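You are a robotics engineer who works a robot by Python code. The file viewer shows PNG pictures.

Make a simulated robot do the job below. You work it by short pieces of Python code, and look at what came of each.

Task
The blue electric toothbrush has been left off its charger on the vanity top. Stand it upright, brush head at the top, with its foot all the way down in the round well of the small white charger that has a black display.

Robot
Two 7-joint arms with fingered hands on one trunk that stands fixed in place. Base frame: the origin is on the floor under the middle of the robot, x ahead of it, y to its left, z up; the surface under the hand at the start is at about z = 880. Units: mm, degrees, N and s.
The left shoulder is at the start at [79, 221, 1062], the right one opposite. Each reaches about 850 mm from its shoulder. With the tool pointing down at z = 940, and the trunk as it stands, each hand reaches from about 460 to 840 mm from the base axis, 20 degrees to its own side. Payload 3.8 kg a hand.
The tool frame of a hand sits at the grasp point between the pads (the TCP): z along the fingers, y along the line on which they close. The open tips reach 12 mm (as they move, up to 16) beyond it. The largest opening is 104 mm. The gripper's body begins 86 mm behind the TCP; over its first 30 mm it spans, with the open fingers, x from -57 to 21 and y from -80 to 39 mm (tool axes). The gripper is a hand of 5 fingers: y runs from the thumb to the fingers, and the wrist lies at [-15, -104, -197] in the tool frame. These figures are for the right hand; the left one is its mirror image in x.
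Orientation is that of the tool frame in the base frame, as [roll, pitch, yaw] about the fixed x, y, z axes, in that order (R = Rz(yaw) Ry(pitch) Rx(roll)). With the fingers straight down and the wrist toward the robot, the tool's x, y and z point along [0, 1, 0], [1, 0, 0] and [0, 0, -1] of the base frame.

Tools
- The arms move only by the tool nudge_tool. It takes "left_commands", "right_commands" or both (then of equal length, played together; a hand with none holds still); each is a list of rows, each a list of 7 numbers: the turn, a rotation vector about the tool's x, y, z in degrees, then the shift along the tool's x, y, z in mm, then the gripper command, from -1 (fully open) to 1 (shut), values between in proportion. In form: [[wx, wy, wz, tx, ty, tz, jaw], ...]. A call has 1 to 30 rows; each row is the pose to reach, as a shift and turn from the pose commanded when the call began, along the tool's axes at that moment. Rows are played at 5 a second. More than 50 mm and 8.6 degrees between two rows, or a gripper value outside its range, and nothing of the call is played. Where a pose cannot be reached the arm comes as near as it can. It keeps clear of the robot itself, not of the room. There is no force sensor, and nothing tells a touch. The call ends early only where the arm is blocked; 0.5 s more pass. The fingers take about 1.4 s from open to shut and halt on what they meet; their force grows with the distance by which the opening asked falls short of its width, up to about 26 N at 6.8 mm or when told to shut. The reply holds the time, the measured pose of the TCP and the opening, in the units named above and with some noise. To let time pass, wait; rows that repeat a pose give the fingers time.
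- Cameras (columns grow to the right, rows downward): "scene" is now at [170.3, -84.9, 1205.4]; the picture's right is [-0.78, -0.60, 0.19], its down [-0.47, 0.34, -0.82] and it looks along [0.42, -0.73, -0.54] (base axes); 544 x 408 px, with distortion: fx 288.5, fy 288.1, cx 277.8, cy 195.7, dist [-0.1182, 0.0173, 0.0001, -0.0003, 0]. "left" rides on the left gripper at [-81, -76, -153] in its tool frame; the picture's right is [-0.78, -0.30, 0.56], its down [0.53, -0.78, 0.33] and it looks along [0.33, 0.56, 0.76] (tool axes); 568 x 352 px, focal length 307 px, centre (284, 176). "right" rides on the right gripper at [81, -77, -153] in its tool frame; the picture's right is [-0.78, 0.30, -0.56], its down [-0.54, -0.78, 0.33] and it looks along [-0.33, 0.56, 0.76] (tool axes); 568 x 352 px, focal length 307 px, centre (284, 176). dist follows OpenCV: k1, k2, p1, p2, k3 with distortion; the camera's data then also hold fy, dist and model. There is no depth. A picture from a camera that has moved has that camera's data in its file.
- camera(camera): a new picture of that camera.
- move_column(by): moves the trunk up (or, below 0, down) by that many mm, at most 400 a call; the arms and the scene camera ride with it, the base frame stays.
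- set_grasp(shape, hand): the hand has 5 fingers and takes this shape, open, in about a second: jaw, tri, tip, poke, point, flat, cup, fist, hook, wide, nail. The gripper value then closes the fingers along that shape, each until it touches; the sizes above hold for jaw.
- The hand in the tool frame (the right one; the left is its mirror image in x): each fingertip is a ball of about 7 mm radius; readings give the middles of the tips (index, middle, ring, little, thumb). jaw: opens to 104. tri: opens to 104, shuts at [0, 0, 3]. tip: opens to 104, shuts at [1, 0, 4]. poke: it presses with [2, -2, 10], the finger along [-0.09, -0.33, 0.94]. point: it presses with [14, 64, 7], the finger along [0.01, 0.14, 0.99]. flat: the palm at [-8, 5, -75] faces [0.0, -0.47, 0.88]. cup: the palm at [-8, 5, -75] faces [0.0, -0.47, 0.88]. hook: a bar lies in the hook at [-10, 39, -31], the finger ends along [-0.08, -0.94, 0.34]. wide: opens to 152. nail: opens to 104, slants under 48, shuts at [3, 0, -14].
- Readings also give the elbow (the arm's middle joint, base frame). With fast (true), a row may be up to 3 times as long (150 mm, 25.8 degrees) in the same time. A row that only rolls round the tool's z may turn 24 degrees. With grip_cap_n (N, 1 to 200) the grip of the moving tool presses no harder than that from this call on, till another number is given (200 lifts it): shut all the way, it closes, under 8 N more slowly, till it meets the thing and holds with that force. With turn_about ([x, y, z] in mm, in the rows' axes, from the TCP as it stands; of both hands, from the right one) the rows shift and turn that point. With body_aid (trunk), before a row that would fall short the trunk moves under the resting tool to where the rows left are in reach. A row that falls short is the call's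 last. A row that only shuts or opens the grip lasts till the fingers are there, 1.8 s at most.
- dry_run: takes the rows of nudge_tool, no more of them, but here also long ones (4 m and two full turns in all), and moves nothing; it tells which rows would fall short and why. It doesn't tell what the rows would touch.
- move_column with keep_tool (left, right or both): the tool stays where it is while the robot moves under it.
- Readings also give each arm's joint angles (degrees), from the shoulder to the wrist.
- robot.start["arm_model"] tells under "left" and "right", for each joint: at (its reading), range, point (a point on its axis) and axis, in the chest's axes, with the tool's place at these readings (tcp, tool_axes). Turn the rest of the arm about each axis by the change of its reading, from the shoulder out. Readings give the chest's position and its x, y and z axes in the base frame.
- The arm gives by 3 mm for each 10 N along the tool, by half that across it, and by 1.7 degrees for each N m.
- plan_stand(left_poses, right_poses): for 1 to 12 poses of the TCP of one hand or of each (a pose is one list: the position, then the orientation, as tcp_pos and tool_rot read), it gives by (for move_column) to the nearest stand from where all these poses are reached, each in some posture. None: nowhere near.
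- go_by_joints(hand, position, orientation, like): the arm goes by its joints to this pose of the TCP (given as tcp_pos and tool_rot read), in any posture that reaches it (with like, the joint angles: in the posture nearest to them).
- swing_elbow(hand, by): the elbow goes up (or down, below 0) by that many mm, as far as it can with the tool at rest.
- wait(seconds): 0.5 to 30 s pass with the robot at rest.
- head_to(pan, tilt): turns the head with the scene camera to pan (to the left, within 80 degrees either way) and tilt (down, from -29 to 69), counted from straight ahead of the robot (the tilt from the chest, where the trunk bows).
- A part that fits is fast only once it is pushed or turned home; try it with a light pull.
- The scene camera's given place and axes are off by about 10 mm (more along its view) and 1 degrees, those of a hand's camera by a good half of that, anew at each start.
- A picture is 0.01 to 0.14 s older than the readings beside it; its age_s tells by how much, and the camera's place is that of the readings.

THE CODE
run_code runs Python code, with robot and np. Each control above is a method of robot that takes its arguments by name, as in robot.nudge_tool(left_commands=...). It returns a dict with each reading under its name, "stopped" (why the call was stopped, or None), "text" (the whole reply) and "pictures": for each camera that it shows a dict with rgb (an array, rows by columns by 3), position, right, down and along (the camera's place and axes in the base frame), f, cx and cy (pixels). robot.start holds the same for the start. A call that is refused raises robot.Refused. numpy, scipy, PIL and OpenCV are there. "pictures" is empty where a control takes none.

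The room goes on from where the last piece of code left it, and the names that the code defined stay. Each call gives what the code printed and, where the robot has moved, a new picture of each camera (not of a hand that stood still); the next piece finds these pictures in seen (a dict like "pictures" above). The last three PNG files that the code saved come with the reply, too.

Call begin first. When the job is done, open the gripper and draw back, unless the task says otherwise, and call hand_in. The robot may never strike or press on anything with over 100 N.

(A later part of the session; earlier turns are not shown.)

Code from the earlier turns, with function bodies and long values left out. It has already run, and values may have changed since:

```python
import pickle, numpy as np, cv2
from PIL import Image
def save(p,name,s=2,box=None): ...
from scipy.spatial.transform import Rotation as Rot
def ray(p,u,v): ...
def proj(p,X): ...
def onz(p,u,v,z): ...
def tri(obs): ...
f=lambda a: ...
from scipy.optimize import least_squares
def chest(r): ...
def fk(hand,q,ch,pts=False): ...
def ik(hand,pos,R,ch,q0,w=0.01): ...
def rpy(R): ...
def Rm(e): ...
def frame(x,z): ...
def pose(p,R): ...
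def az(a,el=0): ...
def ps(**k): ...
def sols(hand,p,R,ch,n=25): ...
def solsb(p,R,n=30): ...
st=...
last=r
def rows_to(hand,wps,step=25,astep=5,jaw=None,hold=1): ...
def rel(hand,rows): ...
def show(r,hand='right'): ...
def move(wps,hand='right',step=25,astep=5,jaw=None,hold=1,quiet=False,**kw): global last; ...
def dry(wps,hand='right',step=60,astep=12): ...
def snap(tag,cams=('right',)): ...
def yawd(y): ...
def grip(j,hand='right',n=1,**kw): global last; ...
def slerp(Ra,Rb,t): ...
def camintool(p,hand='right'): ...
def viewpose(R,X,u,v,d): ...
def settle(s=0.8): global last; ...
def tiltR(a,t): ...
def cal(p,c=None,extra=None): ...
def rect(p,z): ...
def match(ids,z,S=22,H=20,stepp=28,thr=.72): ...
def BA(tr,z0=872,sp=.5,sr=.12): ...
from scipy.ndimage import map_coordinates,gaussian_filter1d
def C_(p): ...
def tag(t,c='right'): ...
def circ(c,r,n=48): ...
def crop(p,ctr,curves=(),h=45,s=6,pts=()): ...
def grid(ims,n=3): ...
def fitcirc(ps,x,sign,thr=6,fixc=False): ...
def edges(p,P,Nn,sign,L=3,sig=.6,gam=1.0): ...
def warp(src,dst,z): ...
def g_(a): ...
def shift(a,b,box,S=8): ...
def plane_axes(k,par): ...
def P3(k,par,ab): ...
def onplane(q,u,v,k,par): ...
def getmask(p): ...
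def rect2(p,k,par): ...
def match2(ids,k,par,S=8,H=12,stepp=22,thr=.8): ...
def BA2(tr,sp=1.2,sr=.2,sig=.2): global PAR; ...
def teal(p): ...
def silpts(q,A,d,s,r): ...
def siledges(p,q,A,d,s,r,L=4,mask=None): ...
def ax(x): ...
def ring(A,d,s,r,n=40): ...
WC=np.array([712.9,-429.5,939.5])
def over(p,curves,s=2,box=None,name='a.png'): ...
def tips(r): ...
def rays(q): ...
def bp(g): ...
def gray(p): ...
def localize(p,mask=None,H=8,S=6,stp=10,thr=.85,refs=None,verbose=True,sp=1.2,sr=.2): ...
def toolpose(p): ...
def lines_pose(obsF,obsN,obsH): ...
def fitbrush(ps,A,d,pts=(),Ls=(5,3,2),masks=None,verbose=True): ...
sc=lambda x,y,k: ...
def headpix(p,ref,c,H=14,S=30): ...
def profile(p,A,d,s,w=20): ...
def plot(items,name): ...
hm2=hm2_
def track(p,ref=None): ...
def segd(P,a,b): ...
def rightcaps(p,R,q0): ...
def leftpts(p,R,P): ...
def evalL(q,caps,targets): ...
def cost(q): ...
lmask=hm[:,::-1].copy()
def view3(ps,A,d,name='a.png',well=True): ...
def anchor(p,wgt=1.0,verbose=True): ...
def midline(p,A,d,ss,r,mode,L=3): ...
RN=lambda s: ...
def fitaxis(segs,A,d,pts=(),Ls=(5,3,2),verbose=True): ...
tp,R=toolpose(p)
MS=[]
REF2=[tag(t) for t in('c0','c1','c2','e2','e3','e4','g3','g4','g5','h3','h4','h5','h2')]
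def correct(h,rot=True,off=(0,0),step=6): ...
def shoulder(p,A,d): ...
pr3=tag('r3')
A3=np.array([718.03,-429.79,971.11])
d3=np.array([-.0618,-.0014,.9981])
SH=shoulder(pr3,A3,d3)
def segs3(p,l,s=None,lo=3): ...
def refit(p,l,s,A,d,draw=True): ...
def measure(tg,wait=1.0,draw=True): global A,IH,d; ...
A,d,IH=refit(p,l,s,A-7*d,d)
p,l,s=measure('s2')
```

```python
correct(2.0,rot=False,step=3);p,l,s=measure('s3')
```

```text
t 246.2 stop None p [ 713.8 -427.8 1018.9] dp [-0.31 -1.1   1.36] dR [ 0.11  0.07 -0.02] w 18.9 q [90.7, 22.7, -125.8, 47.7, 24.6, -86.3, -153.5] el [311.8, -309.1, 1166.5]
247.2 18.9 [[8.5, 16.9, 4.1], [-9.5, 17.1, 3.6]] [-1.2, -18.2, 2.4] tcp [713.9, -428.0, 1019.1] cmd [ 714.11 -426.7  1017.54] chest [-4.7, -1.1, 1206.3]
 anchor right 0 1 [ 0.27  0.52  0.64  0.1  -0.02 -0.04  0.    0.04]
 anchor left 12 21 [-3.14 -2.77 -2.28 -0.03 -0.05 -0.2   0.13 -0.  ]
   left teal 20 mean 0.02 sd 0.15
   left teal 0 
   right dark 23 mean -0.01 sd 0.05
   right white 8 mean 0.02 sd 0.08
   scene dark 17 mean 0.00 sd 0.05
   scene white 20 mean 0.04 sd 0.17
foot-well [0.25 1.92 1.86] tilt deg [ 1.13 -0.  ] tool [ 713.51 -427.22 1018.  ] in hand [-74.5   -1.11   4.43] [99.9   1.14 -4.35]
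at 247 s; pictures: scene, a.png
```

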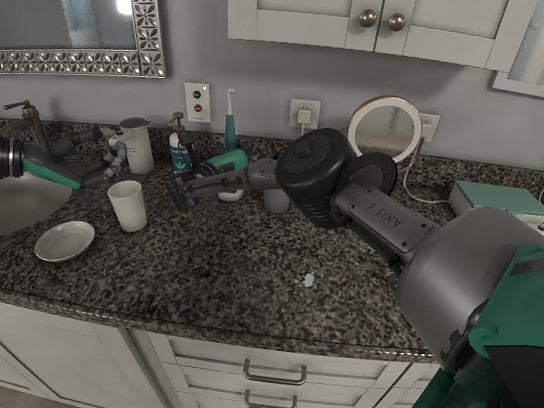

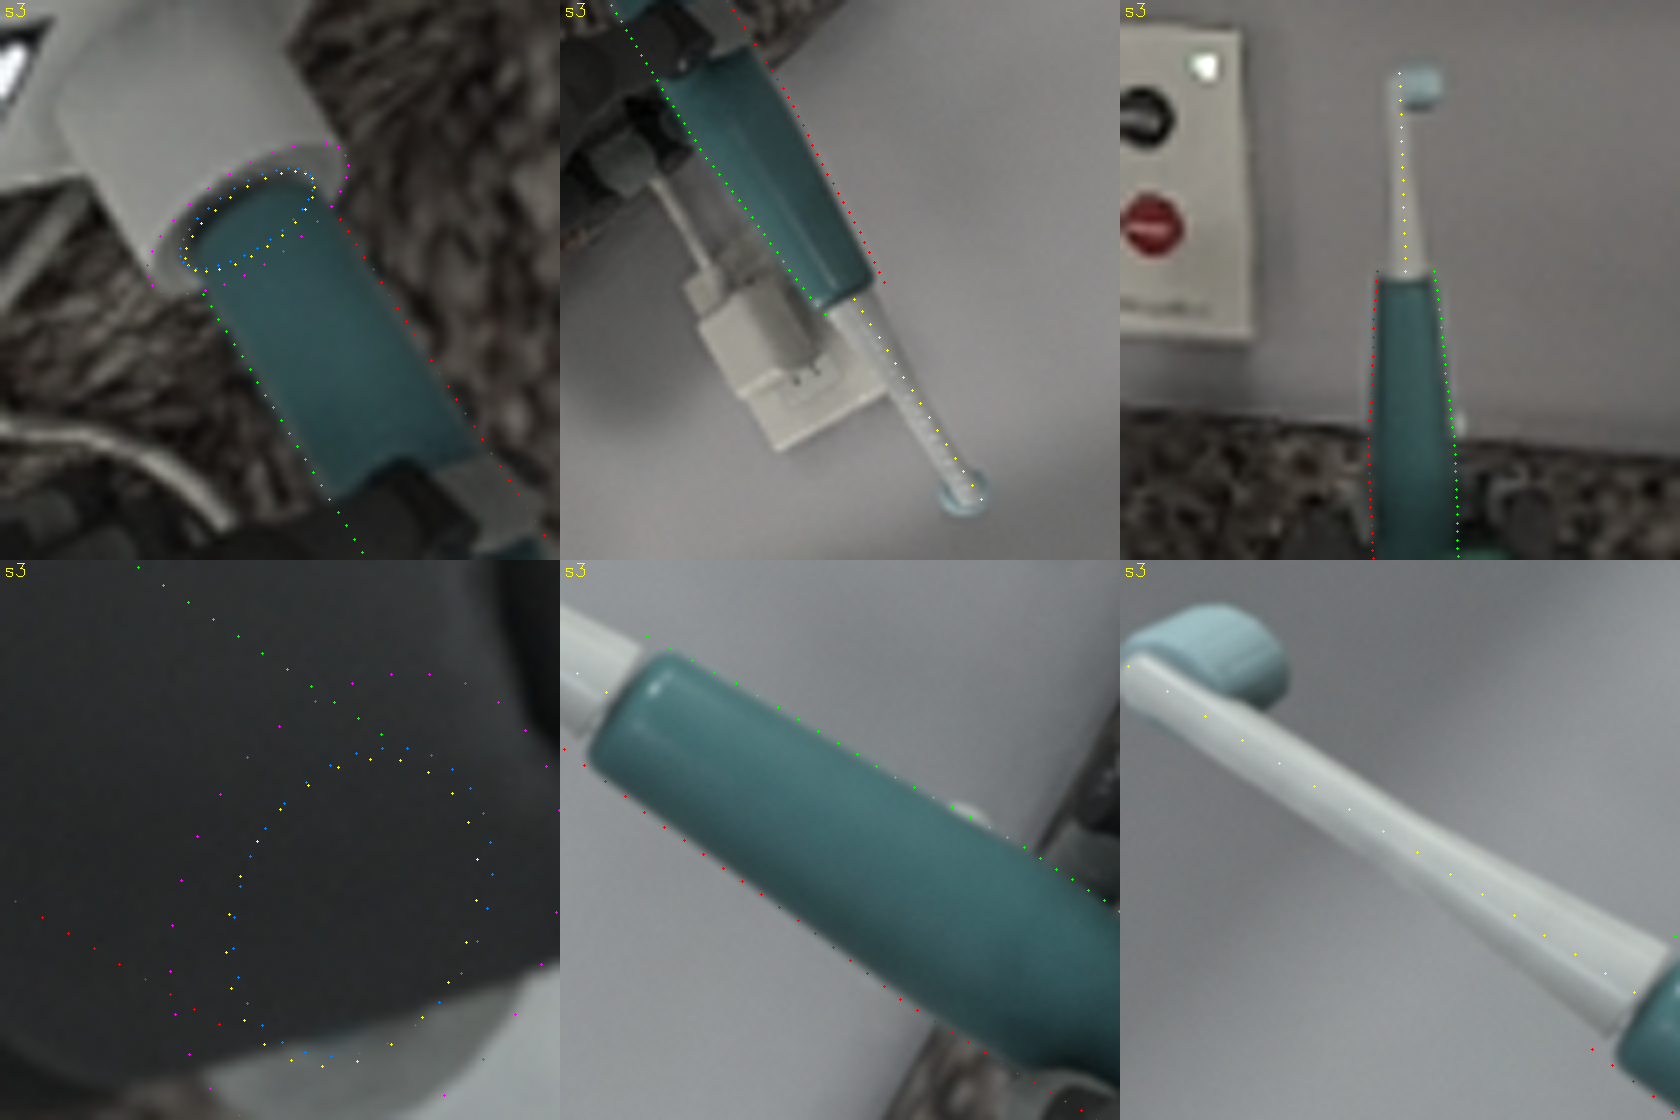

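```python
def midline(p,A,d,ss,r,mode,L=3):
    q=C_(p);(a,b),c=silpts(q,A,d,ss,r);rgb=p['rgb'].astype(float);cc=proj(q,c)
    g={'dark':-rgb.mean(2),'white':rgb.mean(2),'teal':(rgb[...,1]+rgb[...,2])/2-.8*rgb[...,0],'chr':teal(p)}[mode]
    t=proj(q,c+d)-cc;t/=np.linalg.norm(t,axis=1,keepdims=True);n0=np.c_[t[:,1],-t[:,0]];x=np.arange(-L-1,L+1.01,.05);E=[];OK=[]
    for P in(a,b):
        u=proj(q,P);n=n0*np.sign(((u-cc)*n0).sum(1))[:,None]
        pr=np.mean([map_coordinates(g,[u[:,1,None]+k*t[:,1,None]+n[:,1,None]*x,u[:,0,None]+k*t[:,0,None]+n[:,0,None]*x],order=3,mode='nearest') for k in(-1,-.5,0,.5,1)],0)
        dd=-gaussian_filter1d(pr,10,order=1,axis=1)*20;k=dd.argmax(1);E.append(u+n*x[k,None]);OK.append((k>15)&(k<len(x)-16)&(dd.max(1)>4))
    return E,n0,OK[0]&OK[1]
def segs3(p,l,s=None,lo=3):
    o=[(l,np.arange(lo,50,2.),'chr',1),(l,np.arange(96,146,2.),'chr',1),(p,np.r_[np.arange(112,146,1.5)],'dark',1),(p,np.arange(160,198,2.),'white',.7)]
    if s is not None: o+=[(s,np.arange(120,146,2.),'dark',1),(s,np.arange(160,200,2.),'white',1)]
    return [x for x in o if len(x[1])>1]
refit(pr3,tag('r3','left'),tag('r3','scene'),A3,d3,False)
for m in MS: A,d,IH=refit(*m,draw=m is MS[-1])
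def big(p,X,h=22,s=16,g=.8):
    im=crop(p,X,h=h,s=s);return np.clip((im/255.)**g*300,0,255).astype(np.uint8)
Image.fromarray(grid([big(m[1],WC) for m in MS[-2:]]+[big(m[0],WC,44,8) for m in MS[-2:]],2)).save('b.png')
```

```text
left chr 23 mean -0.02 sd 0.10
   left chr 25 mean 0.03 sd 0.08
   right dark 23 mean -0.00 sd 0.03
   right white 17 mean -0.02 sd 0.06
   scene dark 13 mean -0.03 sd 0.06
   scene white 20 mean 0.05 sd 0.11
foot-well [ 5.17 -0.09 29.63] tilt deg [-3.59 -0.04] tool [ 712.26 -429.53 1044.94] in hand [-73.79  -2.85   5.19] [99.78  3.27 -5.72]
   left chr 23 mean -0.05 sd 0.13
   left chr 25 mean 0.10 sd 0.08
   right dark 23 mean -0.03 sd 0.05
   right white 11 mean -0.07 sd 0.05
   scene dark 13 mean 0.15 sd 0.03
   scene white 20 mean 0.23 sd 0.22
foot-well [-0.48 -0.12 12.54] tilt deg [-0.17  0.72] tool [ 711.39 -428.85 1028.34] in hand [-74.09  -2.1    5.23] [99.78  2.06 -6.24]
   left chr 20 mean -0.03 sd 0.07
   left chr 25 mean 0.08 sd 0.09
   right dark 23 mean -0.03 sd 0.06
   right white 7 mean -0.09 sd 0.06
   scene dark 13 mean 0.09 sd 0.07
   scene white 20 mean 0.18 sd 0.16
foot-well [-1.57 -2.33  1.59] tilt deg [0.57 1.33] tool [ 711.34 -430.14 1017.92] in hand [-74.66  -0.12   5.4 ] [99.79 -0.46 -6.41]
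   left chr 20 mean 0.02 sd 0.08
   left chr 25 mean 0.02 sd 0.09
   right dark 23 mean -0.27 sd 0.34
   right white 13 mean 0.18 sd 0.23
   scene dark 13 mean 0.30 sd 0.10
   scene white 20 mean -0.04 sd 0.26
foot-well [0.46 5.46 1.98] tilt deg [ 0.5  -0.86] tool [ 713.51 -427.22 1018.  ] in hand [-74.41  -4.24   2.82] [99.85  2.98 -4.55]
at 247 s; pictures: a.png, b.png
```

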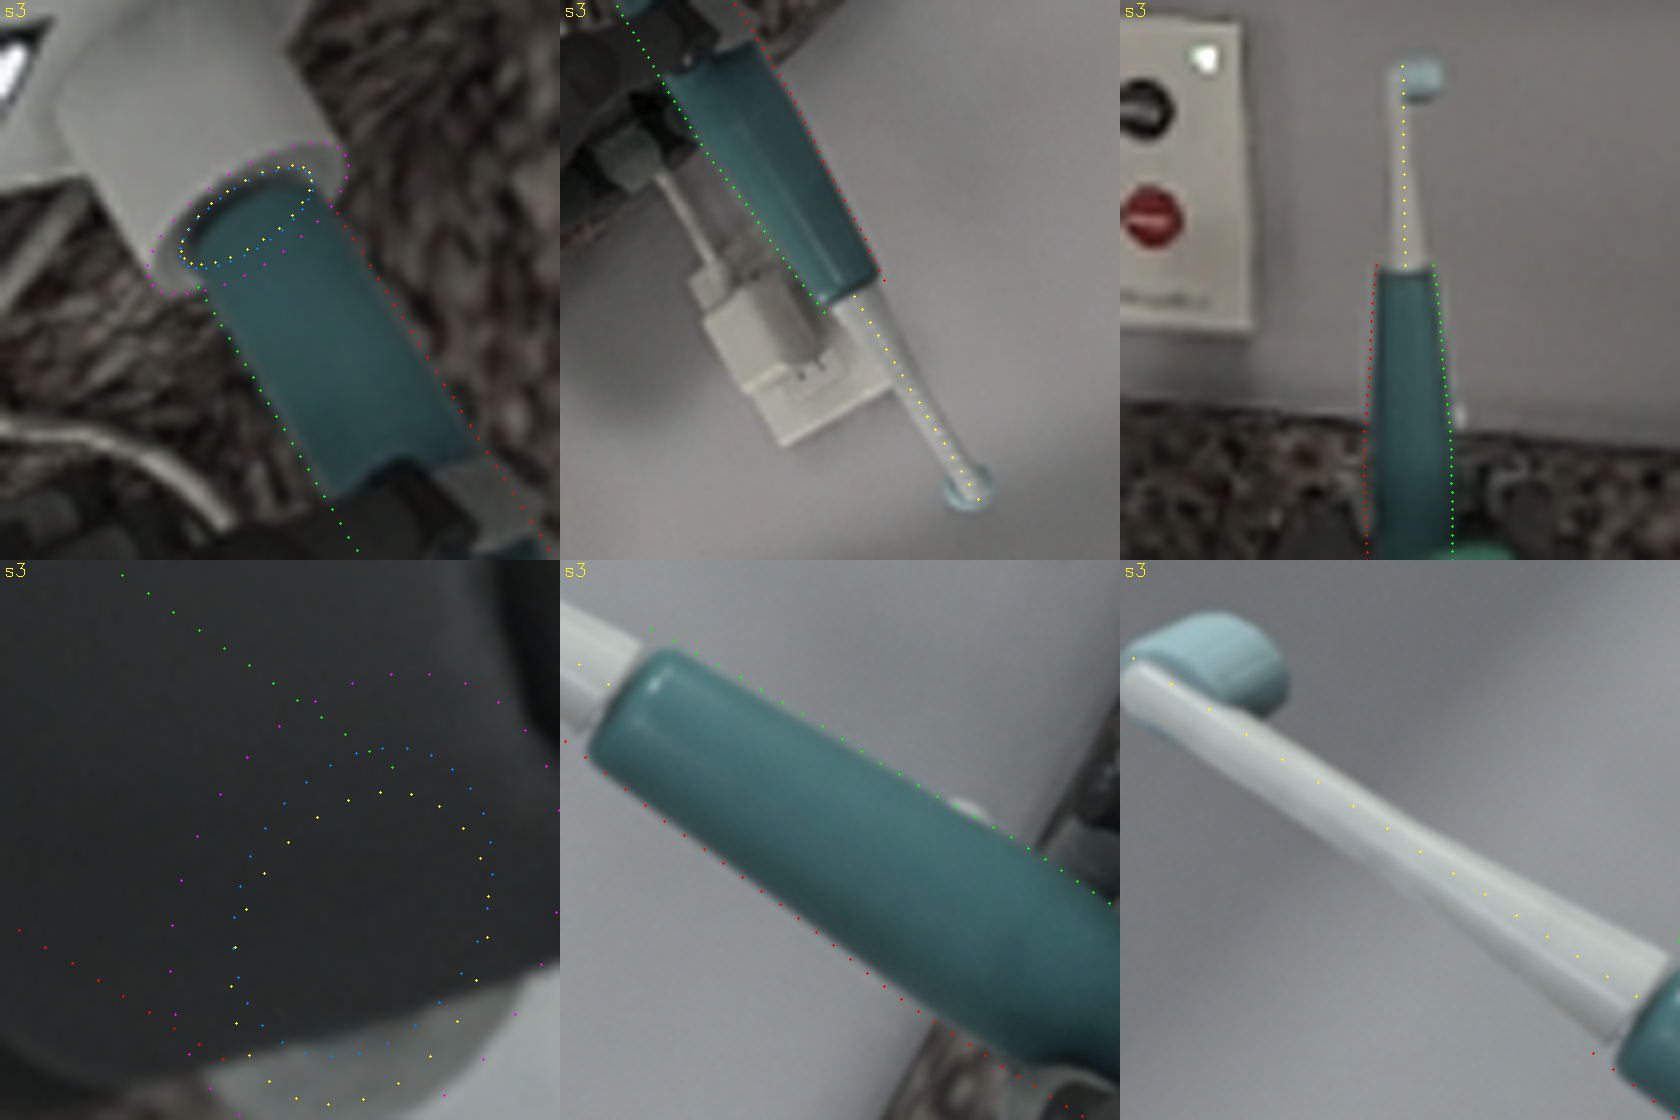

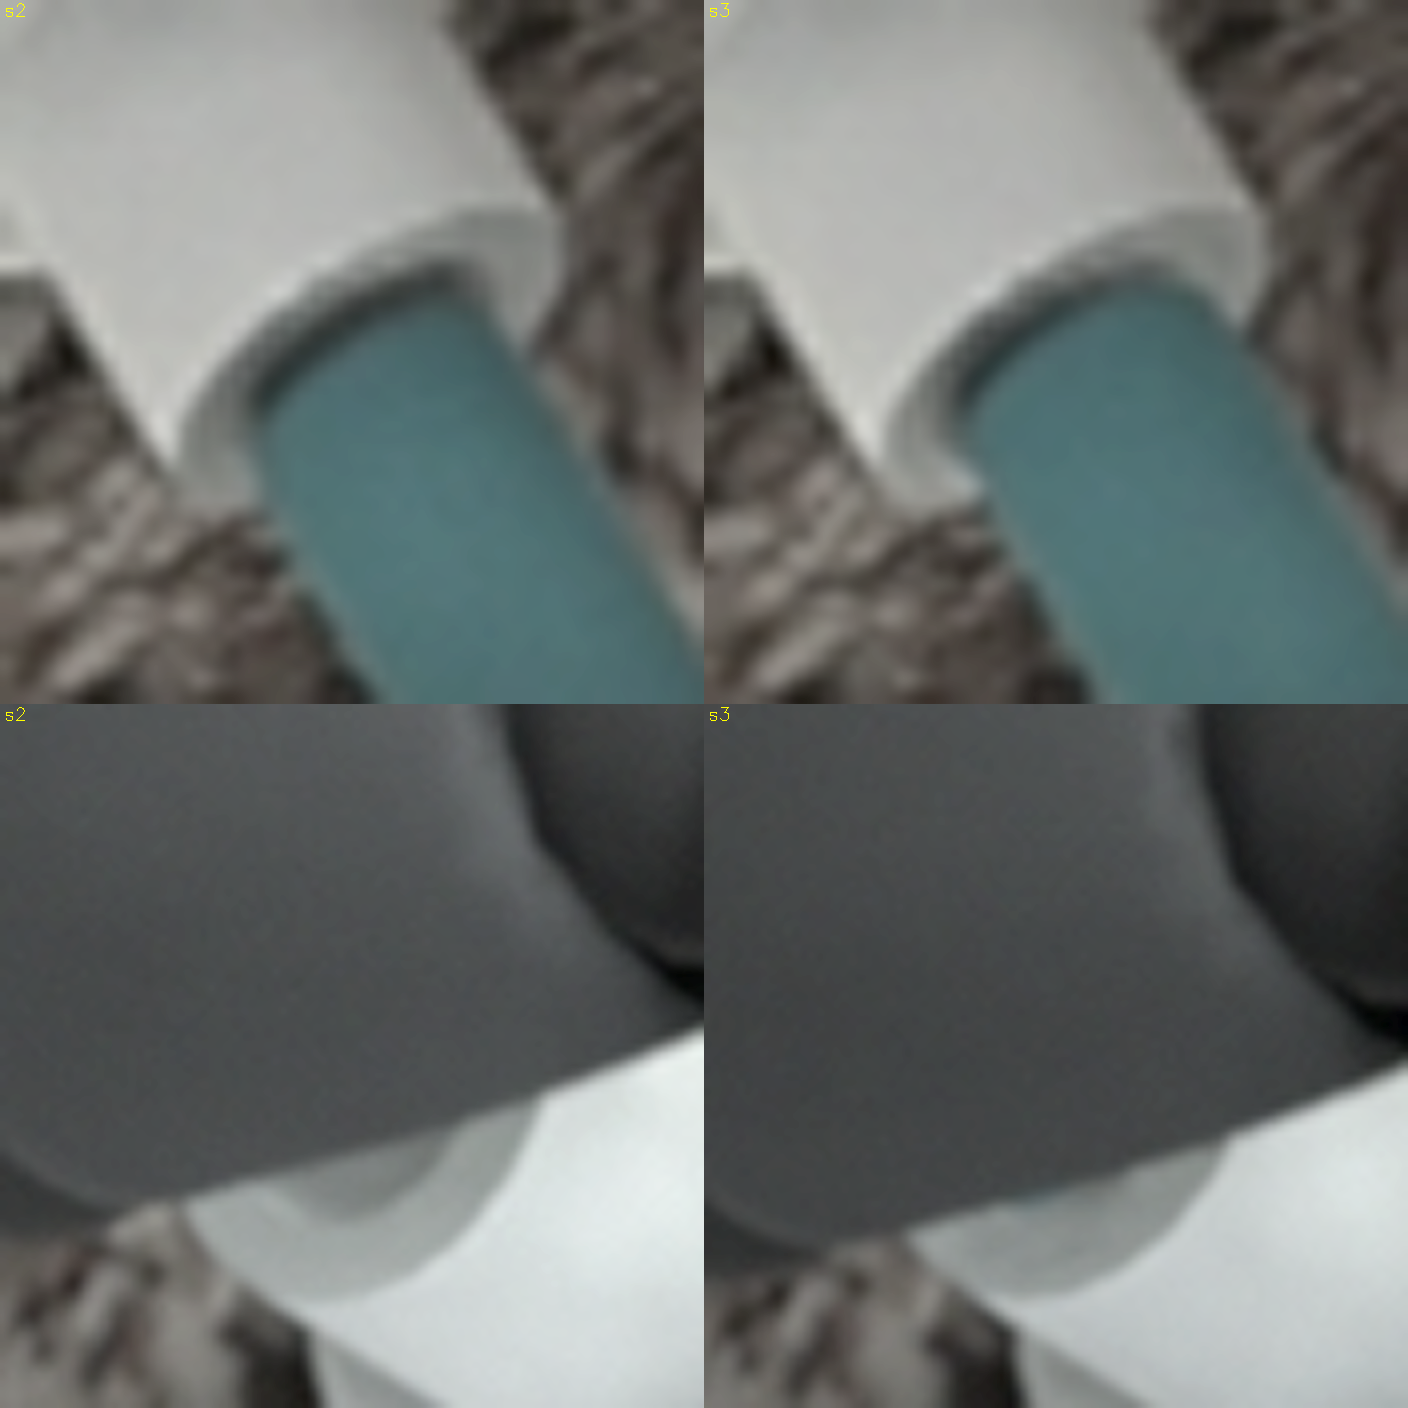

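```python
A,d,IH=refit(*MS[-2],draw=False)
move([(st['right'][0]+[-.3,-.9,-6],st['right'][1])],step=2,hold=2)
p,l,s=measure('s4')
Image.fromarray(grid([big(m[1],WC) for m in MS[-2:]]+[big(m[0],WC,44,8) for m in MS[-2:]],2)).save('b.png')
```

```text
left chr 20 mean -0.03 sd 0.07
   left chr 25 mean 0.08 sd 0.09
   right dark 23 mean -0.03 sd 0.06
   right white 7 mean -0.09 sd 0.06
   scene dark 13 mean 0.09 sd 0.07
   scene white 20 mean 0.18 sd 0.16
foot-well [-1.57 -2.33  1.59] tilt deg [0.57 1.33] tool [ 711.34 -430.14 1017.92] in hand [-74.66  -0.12   5.4 ] [99.79 -0.46 -6.41]
t 248.6 stop None p [ 713.7 -429.7 1016. ] dp [-0.11 -2.1   4.46] dR [ 0.06 -0.22 -0.12] w 18.9 q [89.8, 22.1, -125.8, 46.3, 24.4, -85.8, -153.2] el [313.5, -307.9, 1163.0]
249.6 18.9 [[8.8, 18.3, 3.8], [-9.5, 17.1, 3.6]] [0.3, -18.5, 3.4] tcp [713.7, -429.8, 1016.0] cmd [ 713.81 -427.6  1011.54] chest [-5.9, 0.6, 1206.7]
 anchor right 0 0 [-0.5   0.5   0.64  0.07  0.12 -0.06  0.    0.  ]
 anchor left 1 21 [-2.06 -3.71 -1.15 -0.12 -0.09 -0.09  0.01 -0.05]
   left chr 19 mean 0.01 sd 0.12
   left chr 25 mean 0.03 sd 0.08
   right dark 23 mean -0.19 sd 0.29
   right white 15 mean -0.31 sd 1.07
   scene dark 13 mean 0.30 sd 0.04
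   scene white 20 mean 0.03 sd 0.26
foot-well [ 0.53  6.   -0.64] tilt deg [ 0.29 -1.78] tool [ 713.51 -427.96 1014.27] in hand [-73.32  -5.35   2.04] [99.82  4.58 -3.88]
at 250 s; pictures: scene, right, a.png, b.png
```

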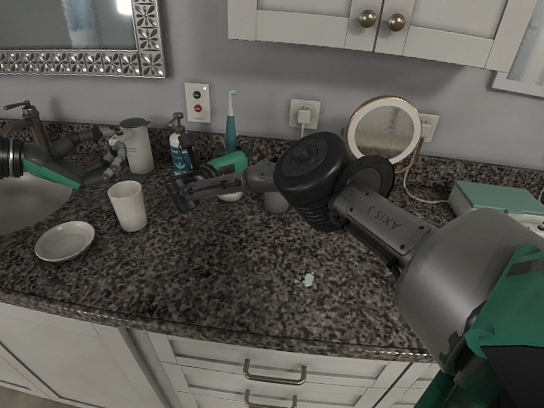

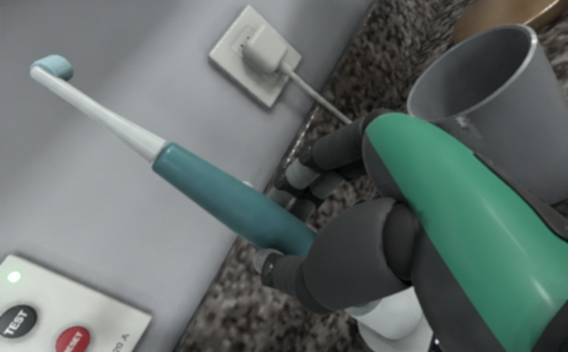

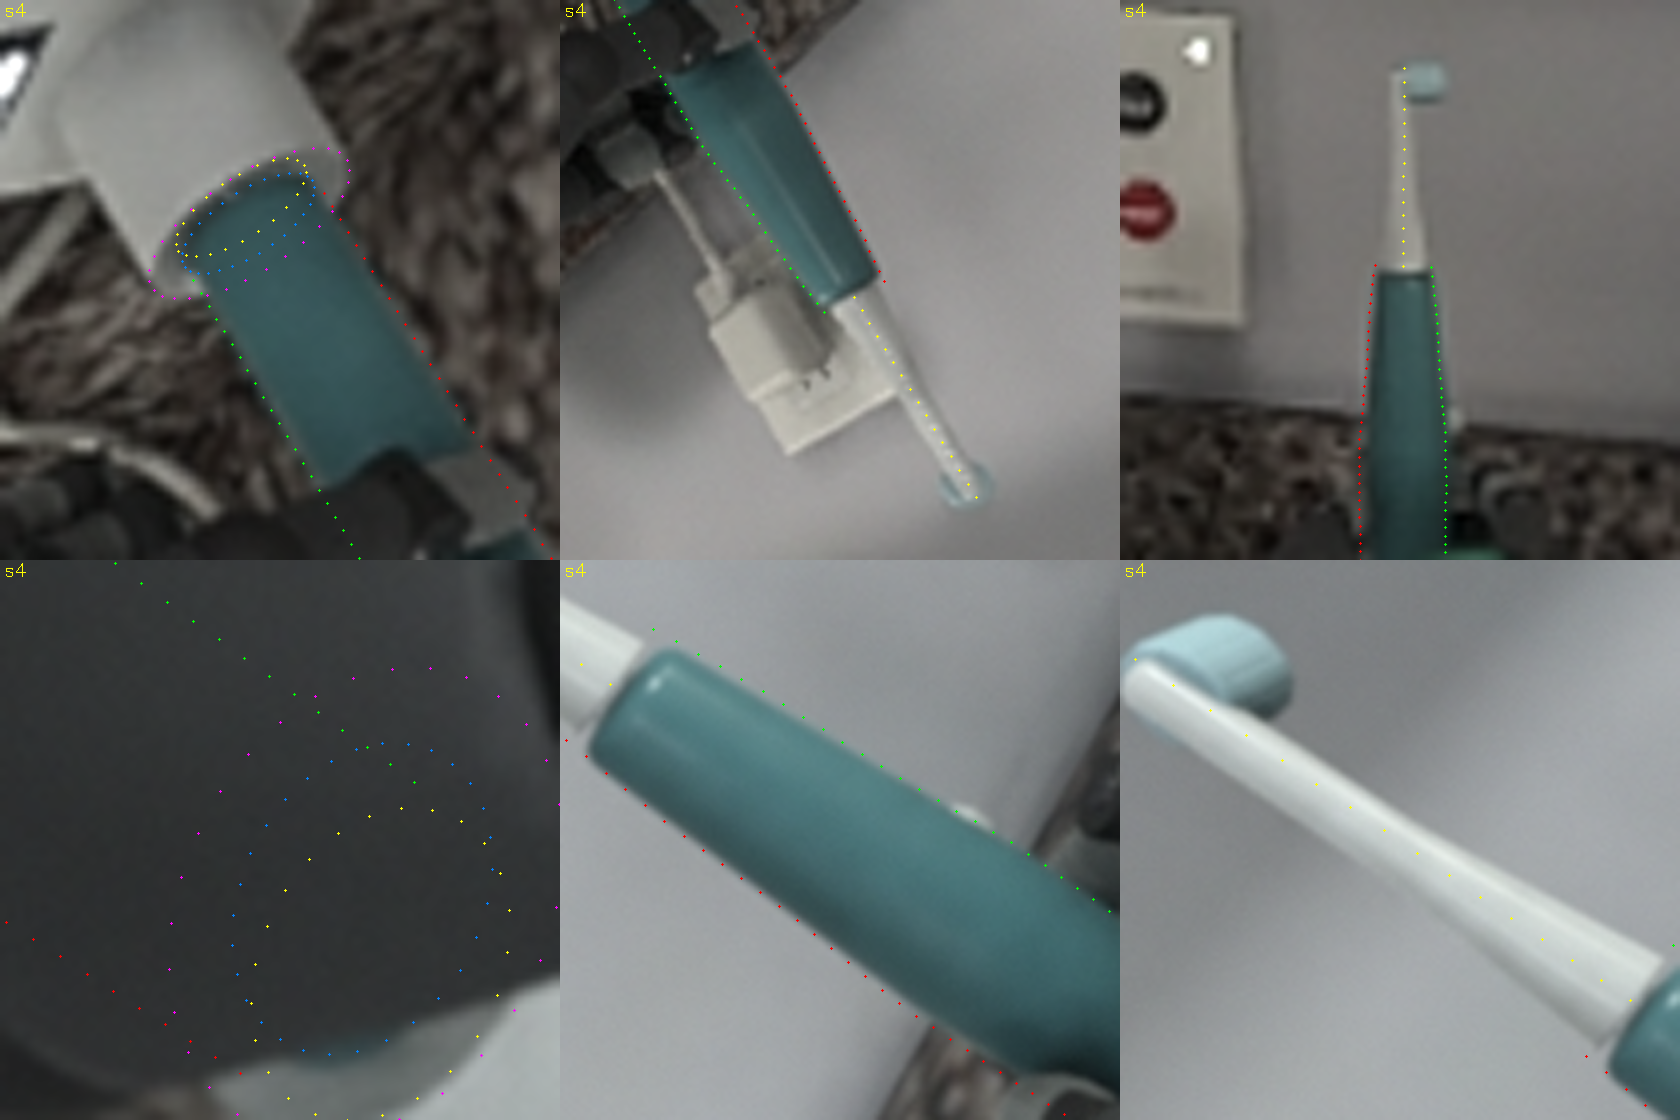

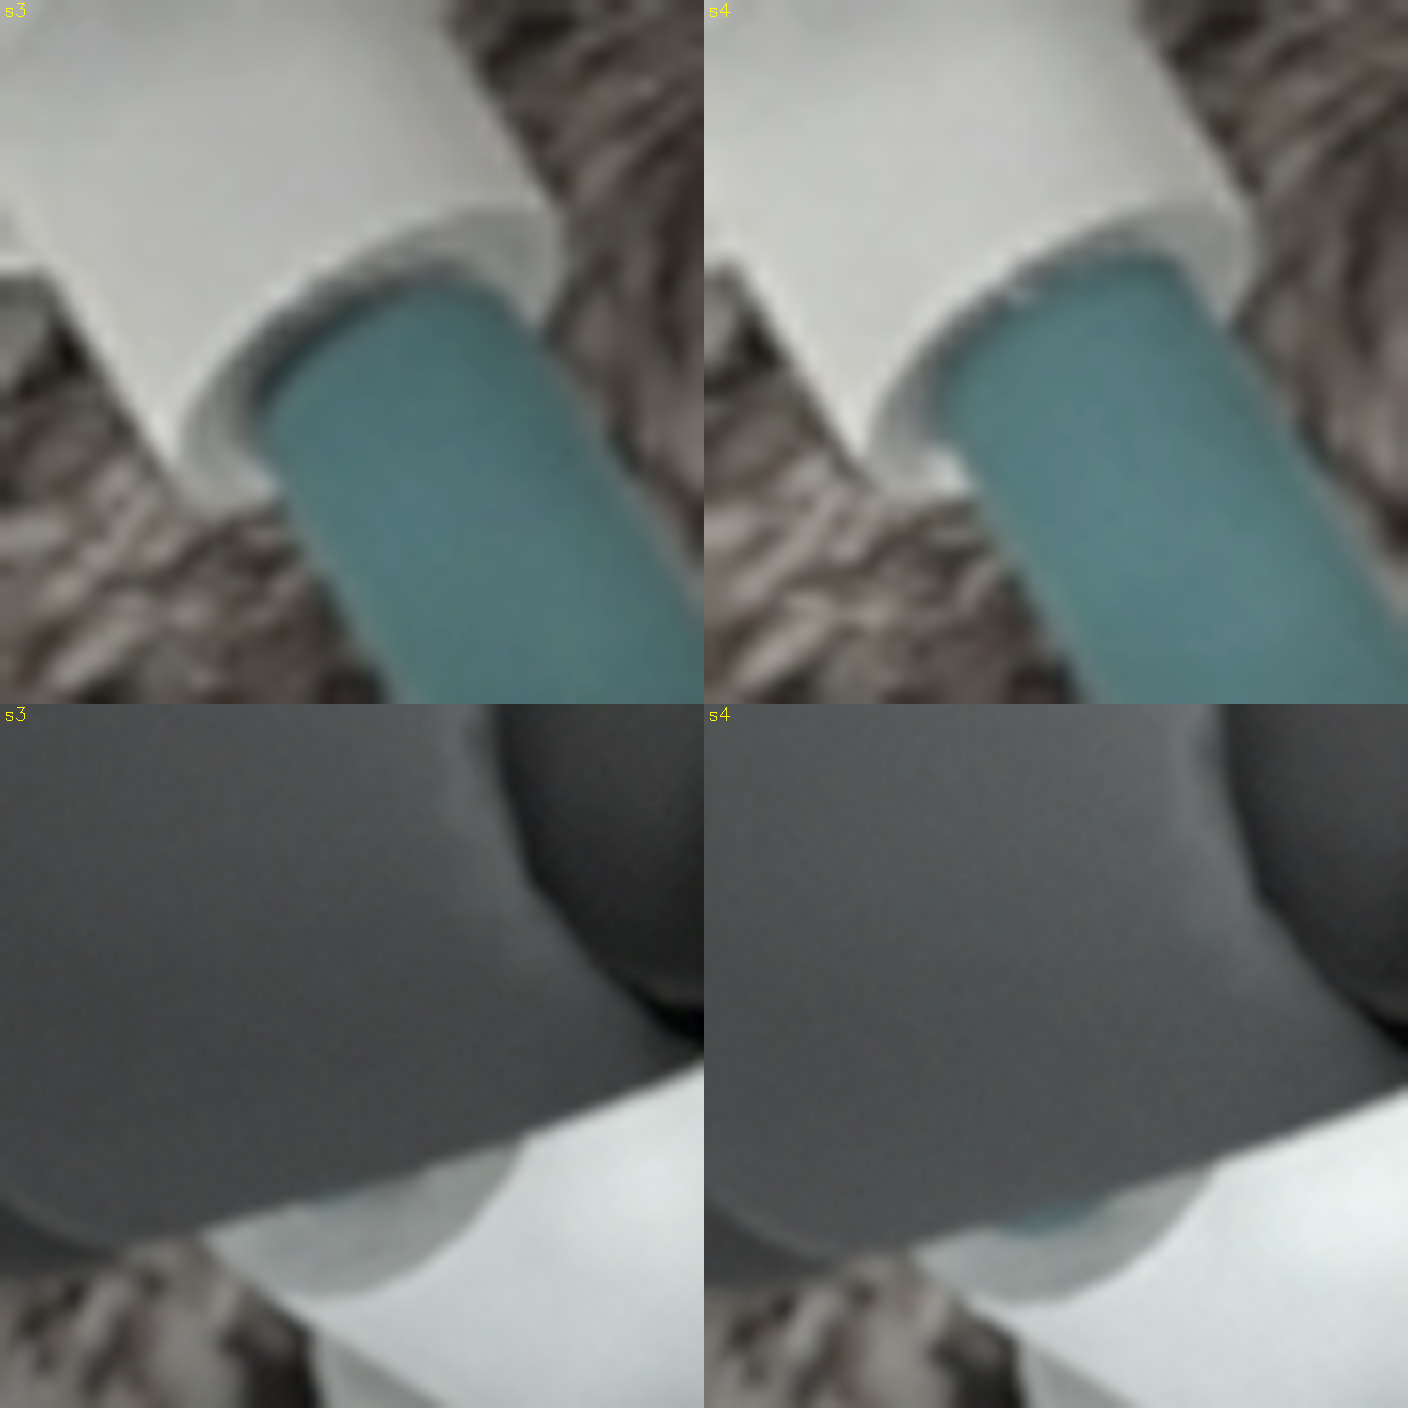

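```python
move([(st['right'][0]+[0,0,7],st['right'][1])],step=3,hold=1)
hm3=np.full((352,568),255,np.uint8)
cv2.fillPoly(hm3,[np.array([(272,186),(290,155),(310,132),(370,108),(430,112),(568,220),(568,352),(436,352),(409,289),(385,299.5),(345,313),(335,319),(300,318),(256,285),(248,250),(270,240),(298,246),(306,228),(316,226),(310,215),(284,195)]).astype(np.int32)],0)
def edges2(p,P,Nn,L=3):
    q=C_(p);a=proj(q,P);t=np.roll(a,-1,0)-np.roll(a,1,0);n=np.c_[t[:,1],-t[:,0]];n/=np.linalg.norm(n,axis=1,keepdims=True)
    g=p['rgb'].astype(float).mean(2);s=np.arange(-L-1,L+1.01,.05)
    pr=map_coordinates(g,[a[:,1,None]+n[:,1,None]*s,a[:,0,None]+n[:,0,None]*s],order=3,mode='nearest')
    d=abs(gaussian_filter1d(pr,8,order=1,axis=1)*20);k=d.argmax(1);e=a+n*s[k,None];ok=(k>16)&(k<len(s)-17)
    ok&=map_coordinates(cv2.erode(hm3,np.ones((3,3))),[e[:,1],e[:,0]],order=0)>0
    return e,n,d.max(1)*ok
RO=[20.6,.3]
def anchorR(p,verbose=True):
    X,U=p['XU'];k=np.random.default_rng(0).permutation(len(X))[:150];X,U=X[k],U[k];P=circ(WC+[0,0,RO[1]],RO[0],120)
    for L in(3,2):
        e,n,w=edges2(p,P,None,L);ok=w>4
        def res(x):
            q=cal(p,extra=x);return np.r_[((proj(q,X)-U)/.4).ravel(),((proj(q,P)-e)*n).sum(1)[ok]/.2,x/[.7,.7,.7,.1,.1,.1]]
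        s=least_squares(res,p['ex'],loss='cauchy',f_scale=2);p['ex']=s.x
    if verbose: print(' anchorR',ok.sum(),s.x,'rim res',(s.fun[2*len(X):-6]*.2).std().round(2),'granite',np.median(abs(s.fun[:2*len(X)])*.4).round(2))
# calibrate the outer rim edge on well-located views
for t in('f2','g1','g2','r3'):
    p=tag(t);P=circ(WC+[0,0,RO[1]],RO[0],120);e,n,w=edges2(p,P,None,2);o=proj(C_(p),P)-proj(C_(p),WC);sg=np.sign((o*n).sum(1))
    r_=((e-proj(C_(p),P))*n).sum(1)*sg;print(t,[(i*3,round(float(r_[i]),1)) for i in range(0,120,3) if w[i]>4])
tp,R=toolpose(MS[1][0])
for m in MS:
    anchorR(m[0]);tp,R=toolpose(m[0]);refit(*m[:3],tp+R@IH[0],R@IH[1],draw=False) if False else refit(*m[:3],tp+R@np.array([-74.3,-1,5.3]),R@np.array([.998,.01,-.062]),draw=False)
```

```text
t 250.5 stop None p [ 714.8 -428.2 1019. ] dp [ 0.99 -0.6   0.46] dR [ 0.06 -0.02 -0.12] w 18.9 q [90.6, 22.7, -125.6, 47.7, 24.5, -86.3, -153.6] el [311.2, -314.6, 1166.4]
f2 [(0, -0.2), (9, -0.3), (18, -0.4), (27, -0.3), (36, -0.1), (45, 0.3), (54, 1.2), (81, -1.1), (90, -1.0), (99, -1.0), (108, -0.7), (117, -0.7), (324, -0.2), (333, 0.1), (342, -0.3), (351, -0.6)]
g1 [(0, -0.4), (9, -0.4), (18, -0.7), (27, -0.3), (36, -0.2), (45, 0.4), (54, 1.4), (72, -0.8), (81, -0.5), (90, -0.3), (99, -0.5), (108, -0.3), (324, -0.5), (333, -0.1), (342, -0.5), (351, -0.8)]
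g2 [(0, -0.1), (9, -0.1), (117, -0.5), (126, -0.5), (135, -0.3), (144, -0.5), (153, -0.4), (162, -0.8), (180, 0.8), (189, 0.5), (198, 1.8), (207, 0.5), (216, -0.0), (225, -0.6), (288, -0.0), (297, 0.1), (306, 0.2), (315, -0.0), (324, 0.1), (333, -0.2), (342, -0.2), (351, -0.3)]
r3 [(0, -0.0), (9, -0.1), (18, -0.1), (27, -0.1), (36, 0.2), (45, 0.5), (54, 1.7), (72, -0.6), (81, -0.8), (90, -0.5), (99, -0.8), (108, -0.8), (117, -0.8), (126, -1.0), (342, -0.1), (351, -0.3)]
 anchorR 49 [ 0.67  1.79 -0.34  0.02 -0.09  0.07] rim res 0.5 granite 0.09
   left chr 23 mean -0.04 sd 0.13
   left chr 25 mean 0.08 sd 0.08
   right dark 23 mean -0.03 sd 0.05
   right white 11 mean -0.06 sd 0.06
   scene dark 13 mean 0.13 sd 0.04
   scene white 20 mean 0.21 sd 0.23
foot-well [-0.47 -0.06 12.13] tilt deg [-0.18  0.69] tool [ 711.13 -428.45 1027.95] in hand [-74.12  -2.02   5.39] [99.8   2.24 -5.89]
 anchorR 33 [ 1.12  1.46 -0.03  0.16 -0.05  0.02] rim res 0.58 granite 0.08
   left chr 20 mean -0.02 sd 0.08
   left chr 25 mean 0.06 sd 0.09
   right dark 23 mean -0.05 sd 0.10
   right white 14 mean 0.92 sd 0.90
   scene dark 13 mean 0.13 sd 0.09
   scene white 20 mean 0.13 sd 0.17
foot-well [-1.52 -1.59  1.2 ] tilt deg [0.53 1.05] tool [ 711.2  -429.84 1017.56] in hand [-74.69  -0.67   5.13] [99.82  0.12 -5.93]
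 anchorR 25 [ 1.23  0.72  0.32  0.14 -0.17  0.01] rim res 0.52 granite 0.13
   left chr 20 mean 0.03 sd 0.07
   left chr 25 mean -0.01 sd 0.08
   right dark 23 mean -0.26 sd 0.35
   right white 14 mean 0.25 sd 0.24
   scene dark 13 mean 0.19 sd 0.09
   scene white 20 mean -0.15 sd 0.27
foot-well [0.49 5.24 1.72] tilt deg [ 0.46 -0.88] tool [ 713.13 -426.93 1017.75] in hand [-74.4   -4.05   3.22] [99.86  3.11 -4.3 ]
 anchorR 23 [ 0.67  0.69  0.24  0.12 -0.07  0.01] rim res 0.64 granite 0.1
   left chr 19 mean -0.05 sd 0.12
   left chr 25 mean 0.12 sd 0.08
   right dark 23 mean -0.04 sd 0.06
   right white 8 mean 0.17 sd 0.73
   scene dark 13 mean 0.17 sd 0.07
   scene white 20 mean 0.26 sd 0.23
foot-well [ 0.29  3.03 -0.98] tilt deg [ 0.44 -0.71] tool [ 713.02 -427.61 1014.  ] in hand [-73.35  -2.7    3.67] [99.87  2.9  -4.25]
at 251 s; pictures: scene, right
```

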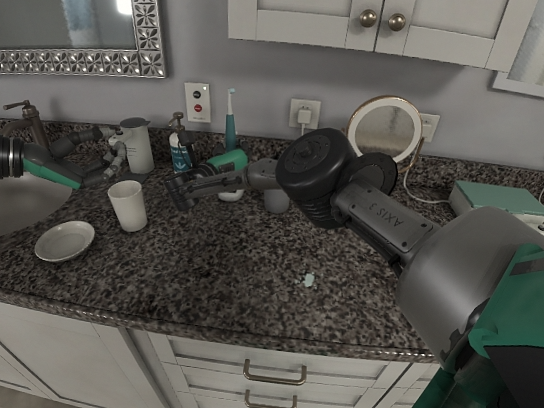

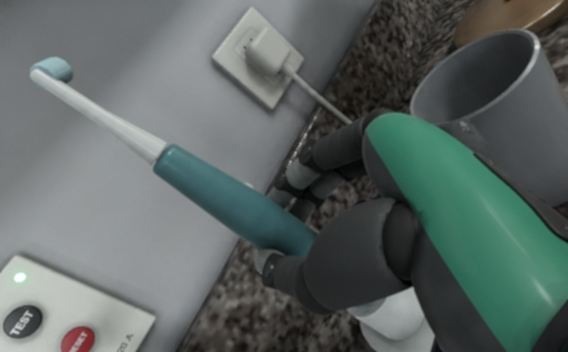

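```python
def segs3(p,l,s=None,lo=3):
    o=[(l,np.arange(lo,50,2.),'chr',1),(l,np.arange(96,146,2.),'chr',1),(p,np.r_[np.arange(110,147,1.)],'dark',1.5),(p,np.r_[np.arange(90,110,2.)],'chr',.5)]
    if s is not None: o+=[(s,np.arange(120,146,2.),'dark',.7),(s,np.arange(160,200,2.),'white',.5)]
    return [x for x in o if len(x[1])>1]
RO=[20.25,.3]
def edges2m(p,P,L):
    e,n,w=edges2(p,P,None,L);a=np.arange(len(P))*360/len(P);return e,n,w*~((a>36)&(a<72))
def anchorR(p,verbose=True):
    X,U=p['XU'];k=np.random.default_rng(0).permutation(len(X))[:150];X,U=X[k],U[k];a=np.arange(120)*3
    P=circ(WC+[0,0,.3],20.6,120);P=WC+(P-WC)*np.where((a>60)&(a<170),20.05/20.6,20.45/20.6)[:,None]
    for L in(3,2):
        e,n,w=edges2m(p,P,L);ok=w>4
        def res(x):
            q=cal(p,extra=x);return np.r_[((proj(q,X)-U)/.4).ravel(),((proj(q,P)-e)*n).sum(1)[ok]/.2,x/[.7,.7,.7,.1,.1,.1]]
        s=least_squares(res,p['ex'],loss='cauchy',f_scale=2);p['ex']=s.x
    if verbose: print(' anchorR',ok.sum(),s.x,'rim res',(s.fun[2*len(X):-6]*.2).std().round(2),'granite',np.median(abs(s.fun[:2*len(X)])*.4).round(2))
def measure(tg,wait=1.0,draw=True):
    global A,d,IH
    if wait: settle(wait)
    p,l,s=snap(tg,('right','left','scene'));p['mask']=hm2;l['mask']=lmask
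    print(last['t'],last['right_grip_width'],last['right_fingertips'][:2],last['right_fingertips'][4],'tcp',last['right_tcp_pos'],'cmd',st['right'][0],'chest',last['chest position'])
    localize(p,stp=9,H=7,refs=REF2,verbose=False);localize(l,stp=12,H=7,S=6,thr=.75,sp=3,sr=.5,refs=REF2,verbose=False);localize(s,stp=14,H=7,S=4,thr=.8,refs=REF2,verbose=False)
    anchorR(p);anchor(l)
    tp,R=toolpose(p);A,d,IH=refit(p,l,s,tp+R@IH[0],R@IH[1],draw);MS.append((p,l,s,A,d))
    return p,l,s
IH0=[np.array([-74.3,-1,5.3]),np.array([.998,.01,-.062])]
refit(pr3,tag('r3','left'),tag('r3','scene'),A3,d3,False)
for m in MS:
    anchorR(m[0]);tp,R=toolpose(m[0]);refit(*m[:3],tp+R@IH0[0],R@IH0[1],draw=False)
IH=IH0;p,l,s=measure('s5')
```

```text
left chr 23 mean -0.02 sd 0.10
   left chr 25 mean 0.02 sd 0.08
   right dark 37 mean -0.01 sd 0.05
   right chr 9 mean 0.17 sd 0.17
   scene dark 13 mean -0.02 sd 0.07
   scene white 20 mean 0.06 sd 0.11
foot-well [ 5.19 -0.12 29.63] tilt deg [-3.61 -0.01] tool [ 712.26 -429.53 1044.94] in hand [-73.79  -2.83   5.22] [99.78  3.24 -5.76]
 anchorR 40 [-0.15  0.87 -0.09 -0.12  0.04  0.02] rim res 0.12 granite 0.1
   left chr 23 mean -0.03 sd 0.14
   left chr 25 mean 0.03 sd 0.07
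   right dark 37 mean -0.00 sd 0.04
   right chr 9 mean 0.10 sd 0.23
   scene dark 13 mean 0.05 sd 0.04
   scene white 20 mean 0.16 sd 0.21
foot-well [-0.44 -0.69 12.63] tilt deg [-0.24  0.88] tool [ 711.13 -428.83 1028.44] in hand [-74.09  -1.71   5.76] [99.77  1.84 -6.45]
 anchorR 26 [ 0.27  0.77  0.22  0.05  0.09 -0.01] rim res 0.17 granite 0.1
   left chr 20 mean -0.01 sd 0.07
   left chr 25 mean 0.03 sd 0.09
   right dark 37 mean -0.01 sd 0.05
   right chr 10 mean -0.04 sd 0.23
   scene dark 13 mean 0.10 sd 0.08
   scene white 20 mean 0.20 sd 0.15
foot-well [-1.51 -2.45  1.67] tilt deg [0.52 1.4 ] tool [ 711.32 -430.19 1017.96] in hand [-74.61  -0.07   5.5 ] [99.78 -0.55 -6.56]
 anchorR 17 [ 0.24  0.18  0.64  0.05 -0.02 -0.04] rim res 0.17 granite 0.15
   left chr 21 mean -0.02 sd 0.08
   left chr 25 mean 0.07 sd 0.09
   right dark 37 mean -0.01 sd 0.05
   right chr 7 mean 0.11 sd 0.15
   scene dark 13 mean 0.28 sd 0.04
   scene white 20 mean 0.43 sd 0.15
foot-well [0.29 1.9  2.06] tilt deg [0.61 0.64] tool [ 713.39 -427.3  1018.12] in hand [-74.42  -1.2    4.52] [99.83  0.56 -5.73]
 anchorR 14 [-0.19  0.08  0.51  0.02  0.07 -0.03] rim res 0.2 granite 0.12
   left chr 19 mean -0.02 sd 0.12
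   left chr 25 mean 0.05 sd 0.08
   right dark 37 mean -0.01 sd 0.05
   right chr 10 mean 0.02 sd 0.21
   scene dark 13 mean 0.18 sd 0.08
   scene white 20 mean 0.29 sd 0.17
foot-well [ 0.38  2.7  -0.59] tilt deg [ 0.36 -0.52] tool [ 713.18 -427.95 1014.38] in hand [-73.34  -2.58   3.8 ] [99.85  2.56 -4.81]
251.5 18.9 [[8.8, 18.3, 3.8], [-9.5, 17.1, 3.6]] [0.6, -17.6, 3.2] tcp [715.3, -428.7, 1019.2] cmd [ 713.81 -427.6  1018.54] chest [-5.4, 0.2, 1206.6]
 anchorR 19 [-0.84 -0.4   1.16  0.03  0.06 -0.06] rim res 0.15 granite 0.14
 anchor left 14 21 [-2.62 -3.28 -2.41 -0.    0.01  0.01  0.12  0.01]
   left chr 21 mean -0.02 sd 0.09
   left chr 25 mean 0.08 sd 0.10
   right dark 37 mean -0.01 sd 0.06
   right chr 10 mean 0.07 sd 0.12
   scene dark 13 mean 0.31 sd 0.08
   scene white 20 mean 0.41 sd 0.15
foot-well [1.04 2.09 2.75] tilt deg [0.38 0.32] tool [ 713.94 -427.56 1018.54] in hand [-74.13  -1.68   4.51] [99.82  1.25 -5.87]
at 252 s; pictures: scene, a.png
```

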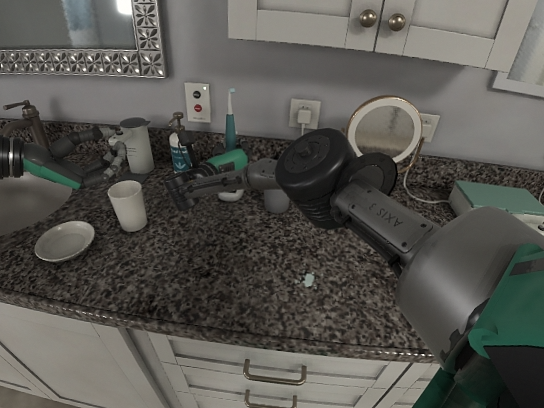

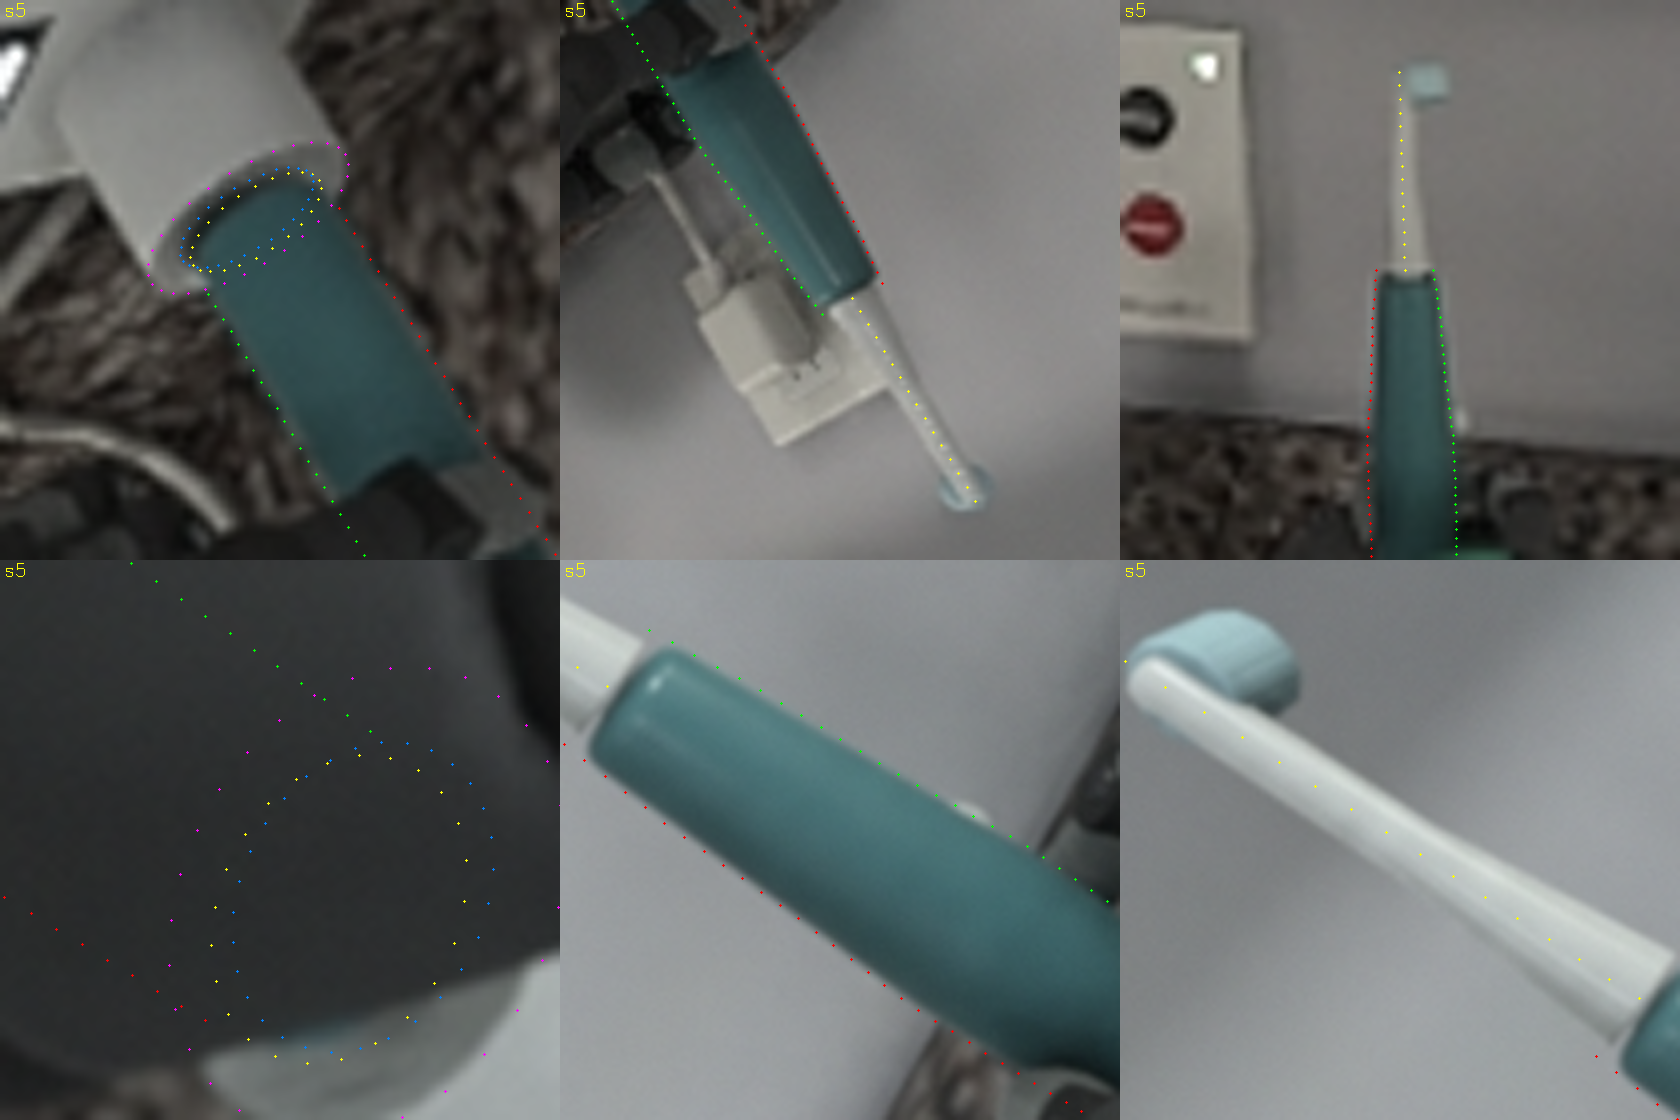

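```python
move([(st['right'][0]+[-.6,-1.7,-1.5],st['right'][1])],step=2,hold=2)
p,l,s=measure('s6',draw=False)
Image.fromarray(grid([big(m[1],WC) for m in MS[-2:]]+[big(m[0],WC,44,8) for m in MS[-2:]],2)).save('b.png')
```

```text
t 252.4 stop None p [ 713.9 -429.6 1019.4] dp [ 0.69 -0.3   2.36] dR [ 0.06 -0.02 -0.12] w 18.9 q [90.5, 22.7, -125.6, 47.4, 24.4, -86.1, -153.5] el [309.1, -312.0, 1166.3]
253.4 18.9 [[8.8, 18.3, 3.8], [-9.5, 17.1, 3.6]] [0.6, -17.6, 3.2] tcp [713.9, -429.7, 1019.4] cmd [ 713.21 -429.3  1017.04] chest [-5.4, 0.2, 1206.6]
 anchorR 21 [ 0.37 -0.07  1.12 -0.1   0.19  0.04] rim res 0.16 granite 0.1
 anchor left 12 21 [-2.57 -3.36 -2.44 -0.01  0.01  0.    0.12  0.  ]
   left chr 20 mean -0.02 sd 0.07
   left chr 25 mean 0.04 sd 0.09
   right dark 37 mean -0.01 sd 0.05
   right chr 10 mean 0.07 sd 0.13
   scene dark 13 mean 0.10 sd 0.04
   scene white 20 mean 0.21 sd 0.09
foot-well [0.8  0.92 1.85] tilt deg [0.44 0.23] tool [ 713.6  -428.53 1017.56] in hand [-74.05  -1.54   4.66] [99.83  1.31 -5.65]
at 253 s; pictures: scene, b.png
```

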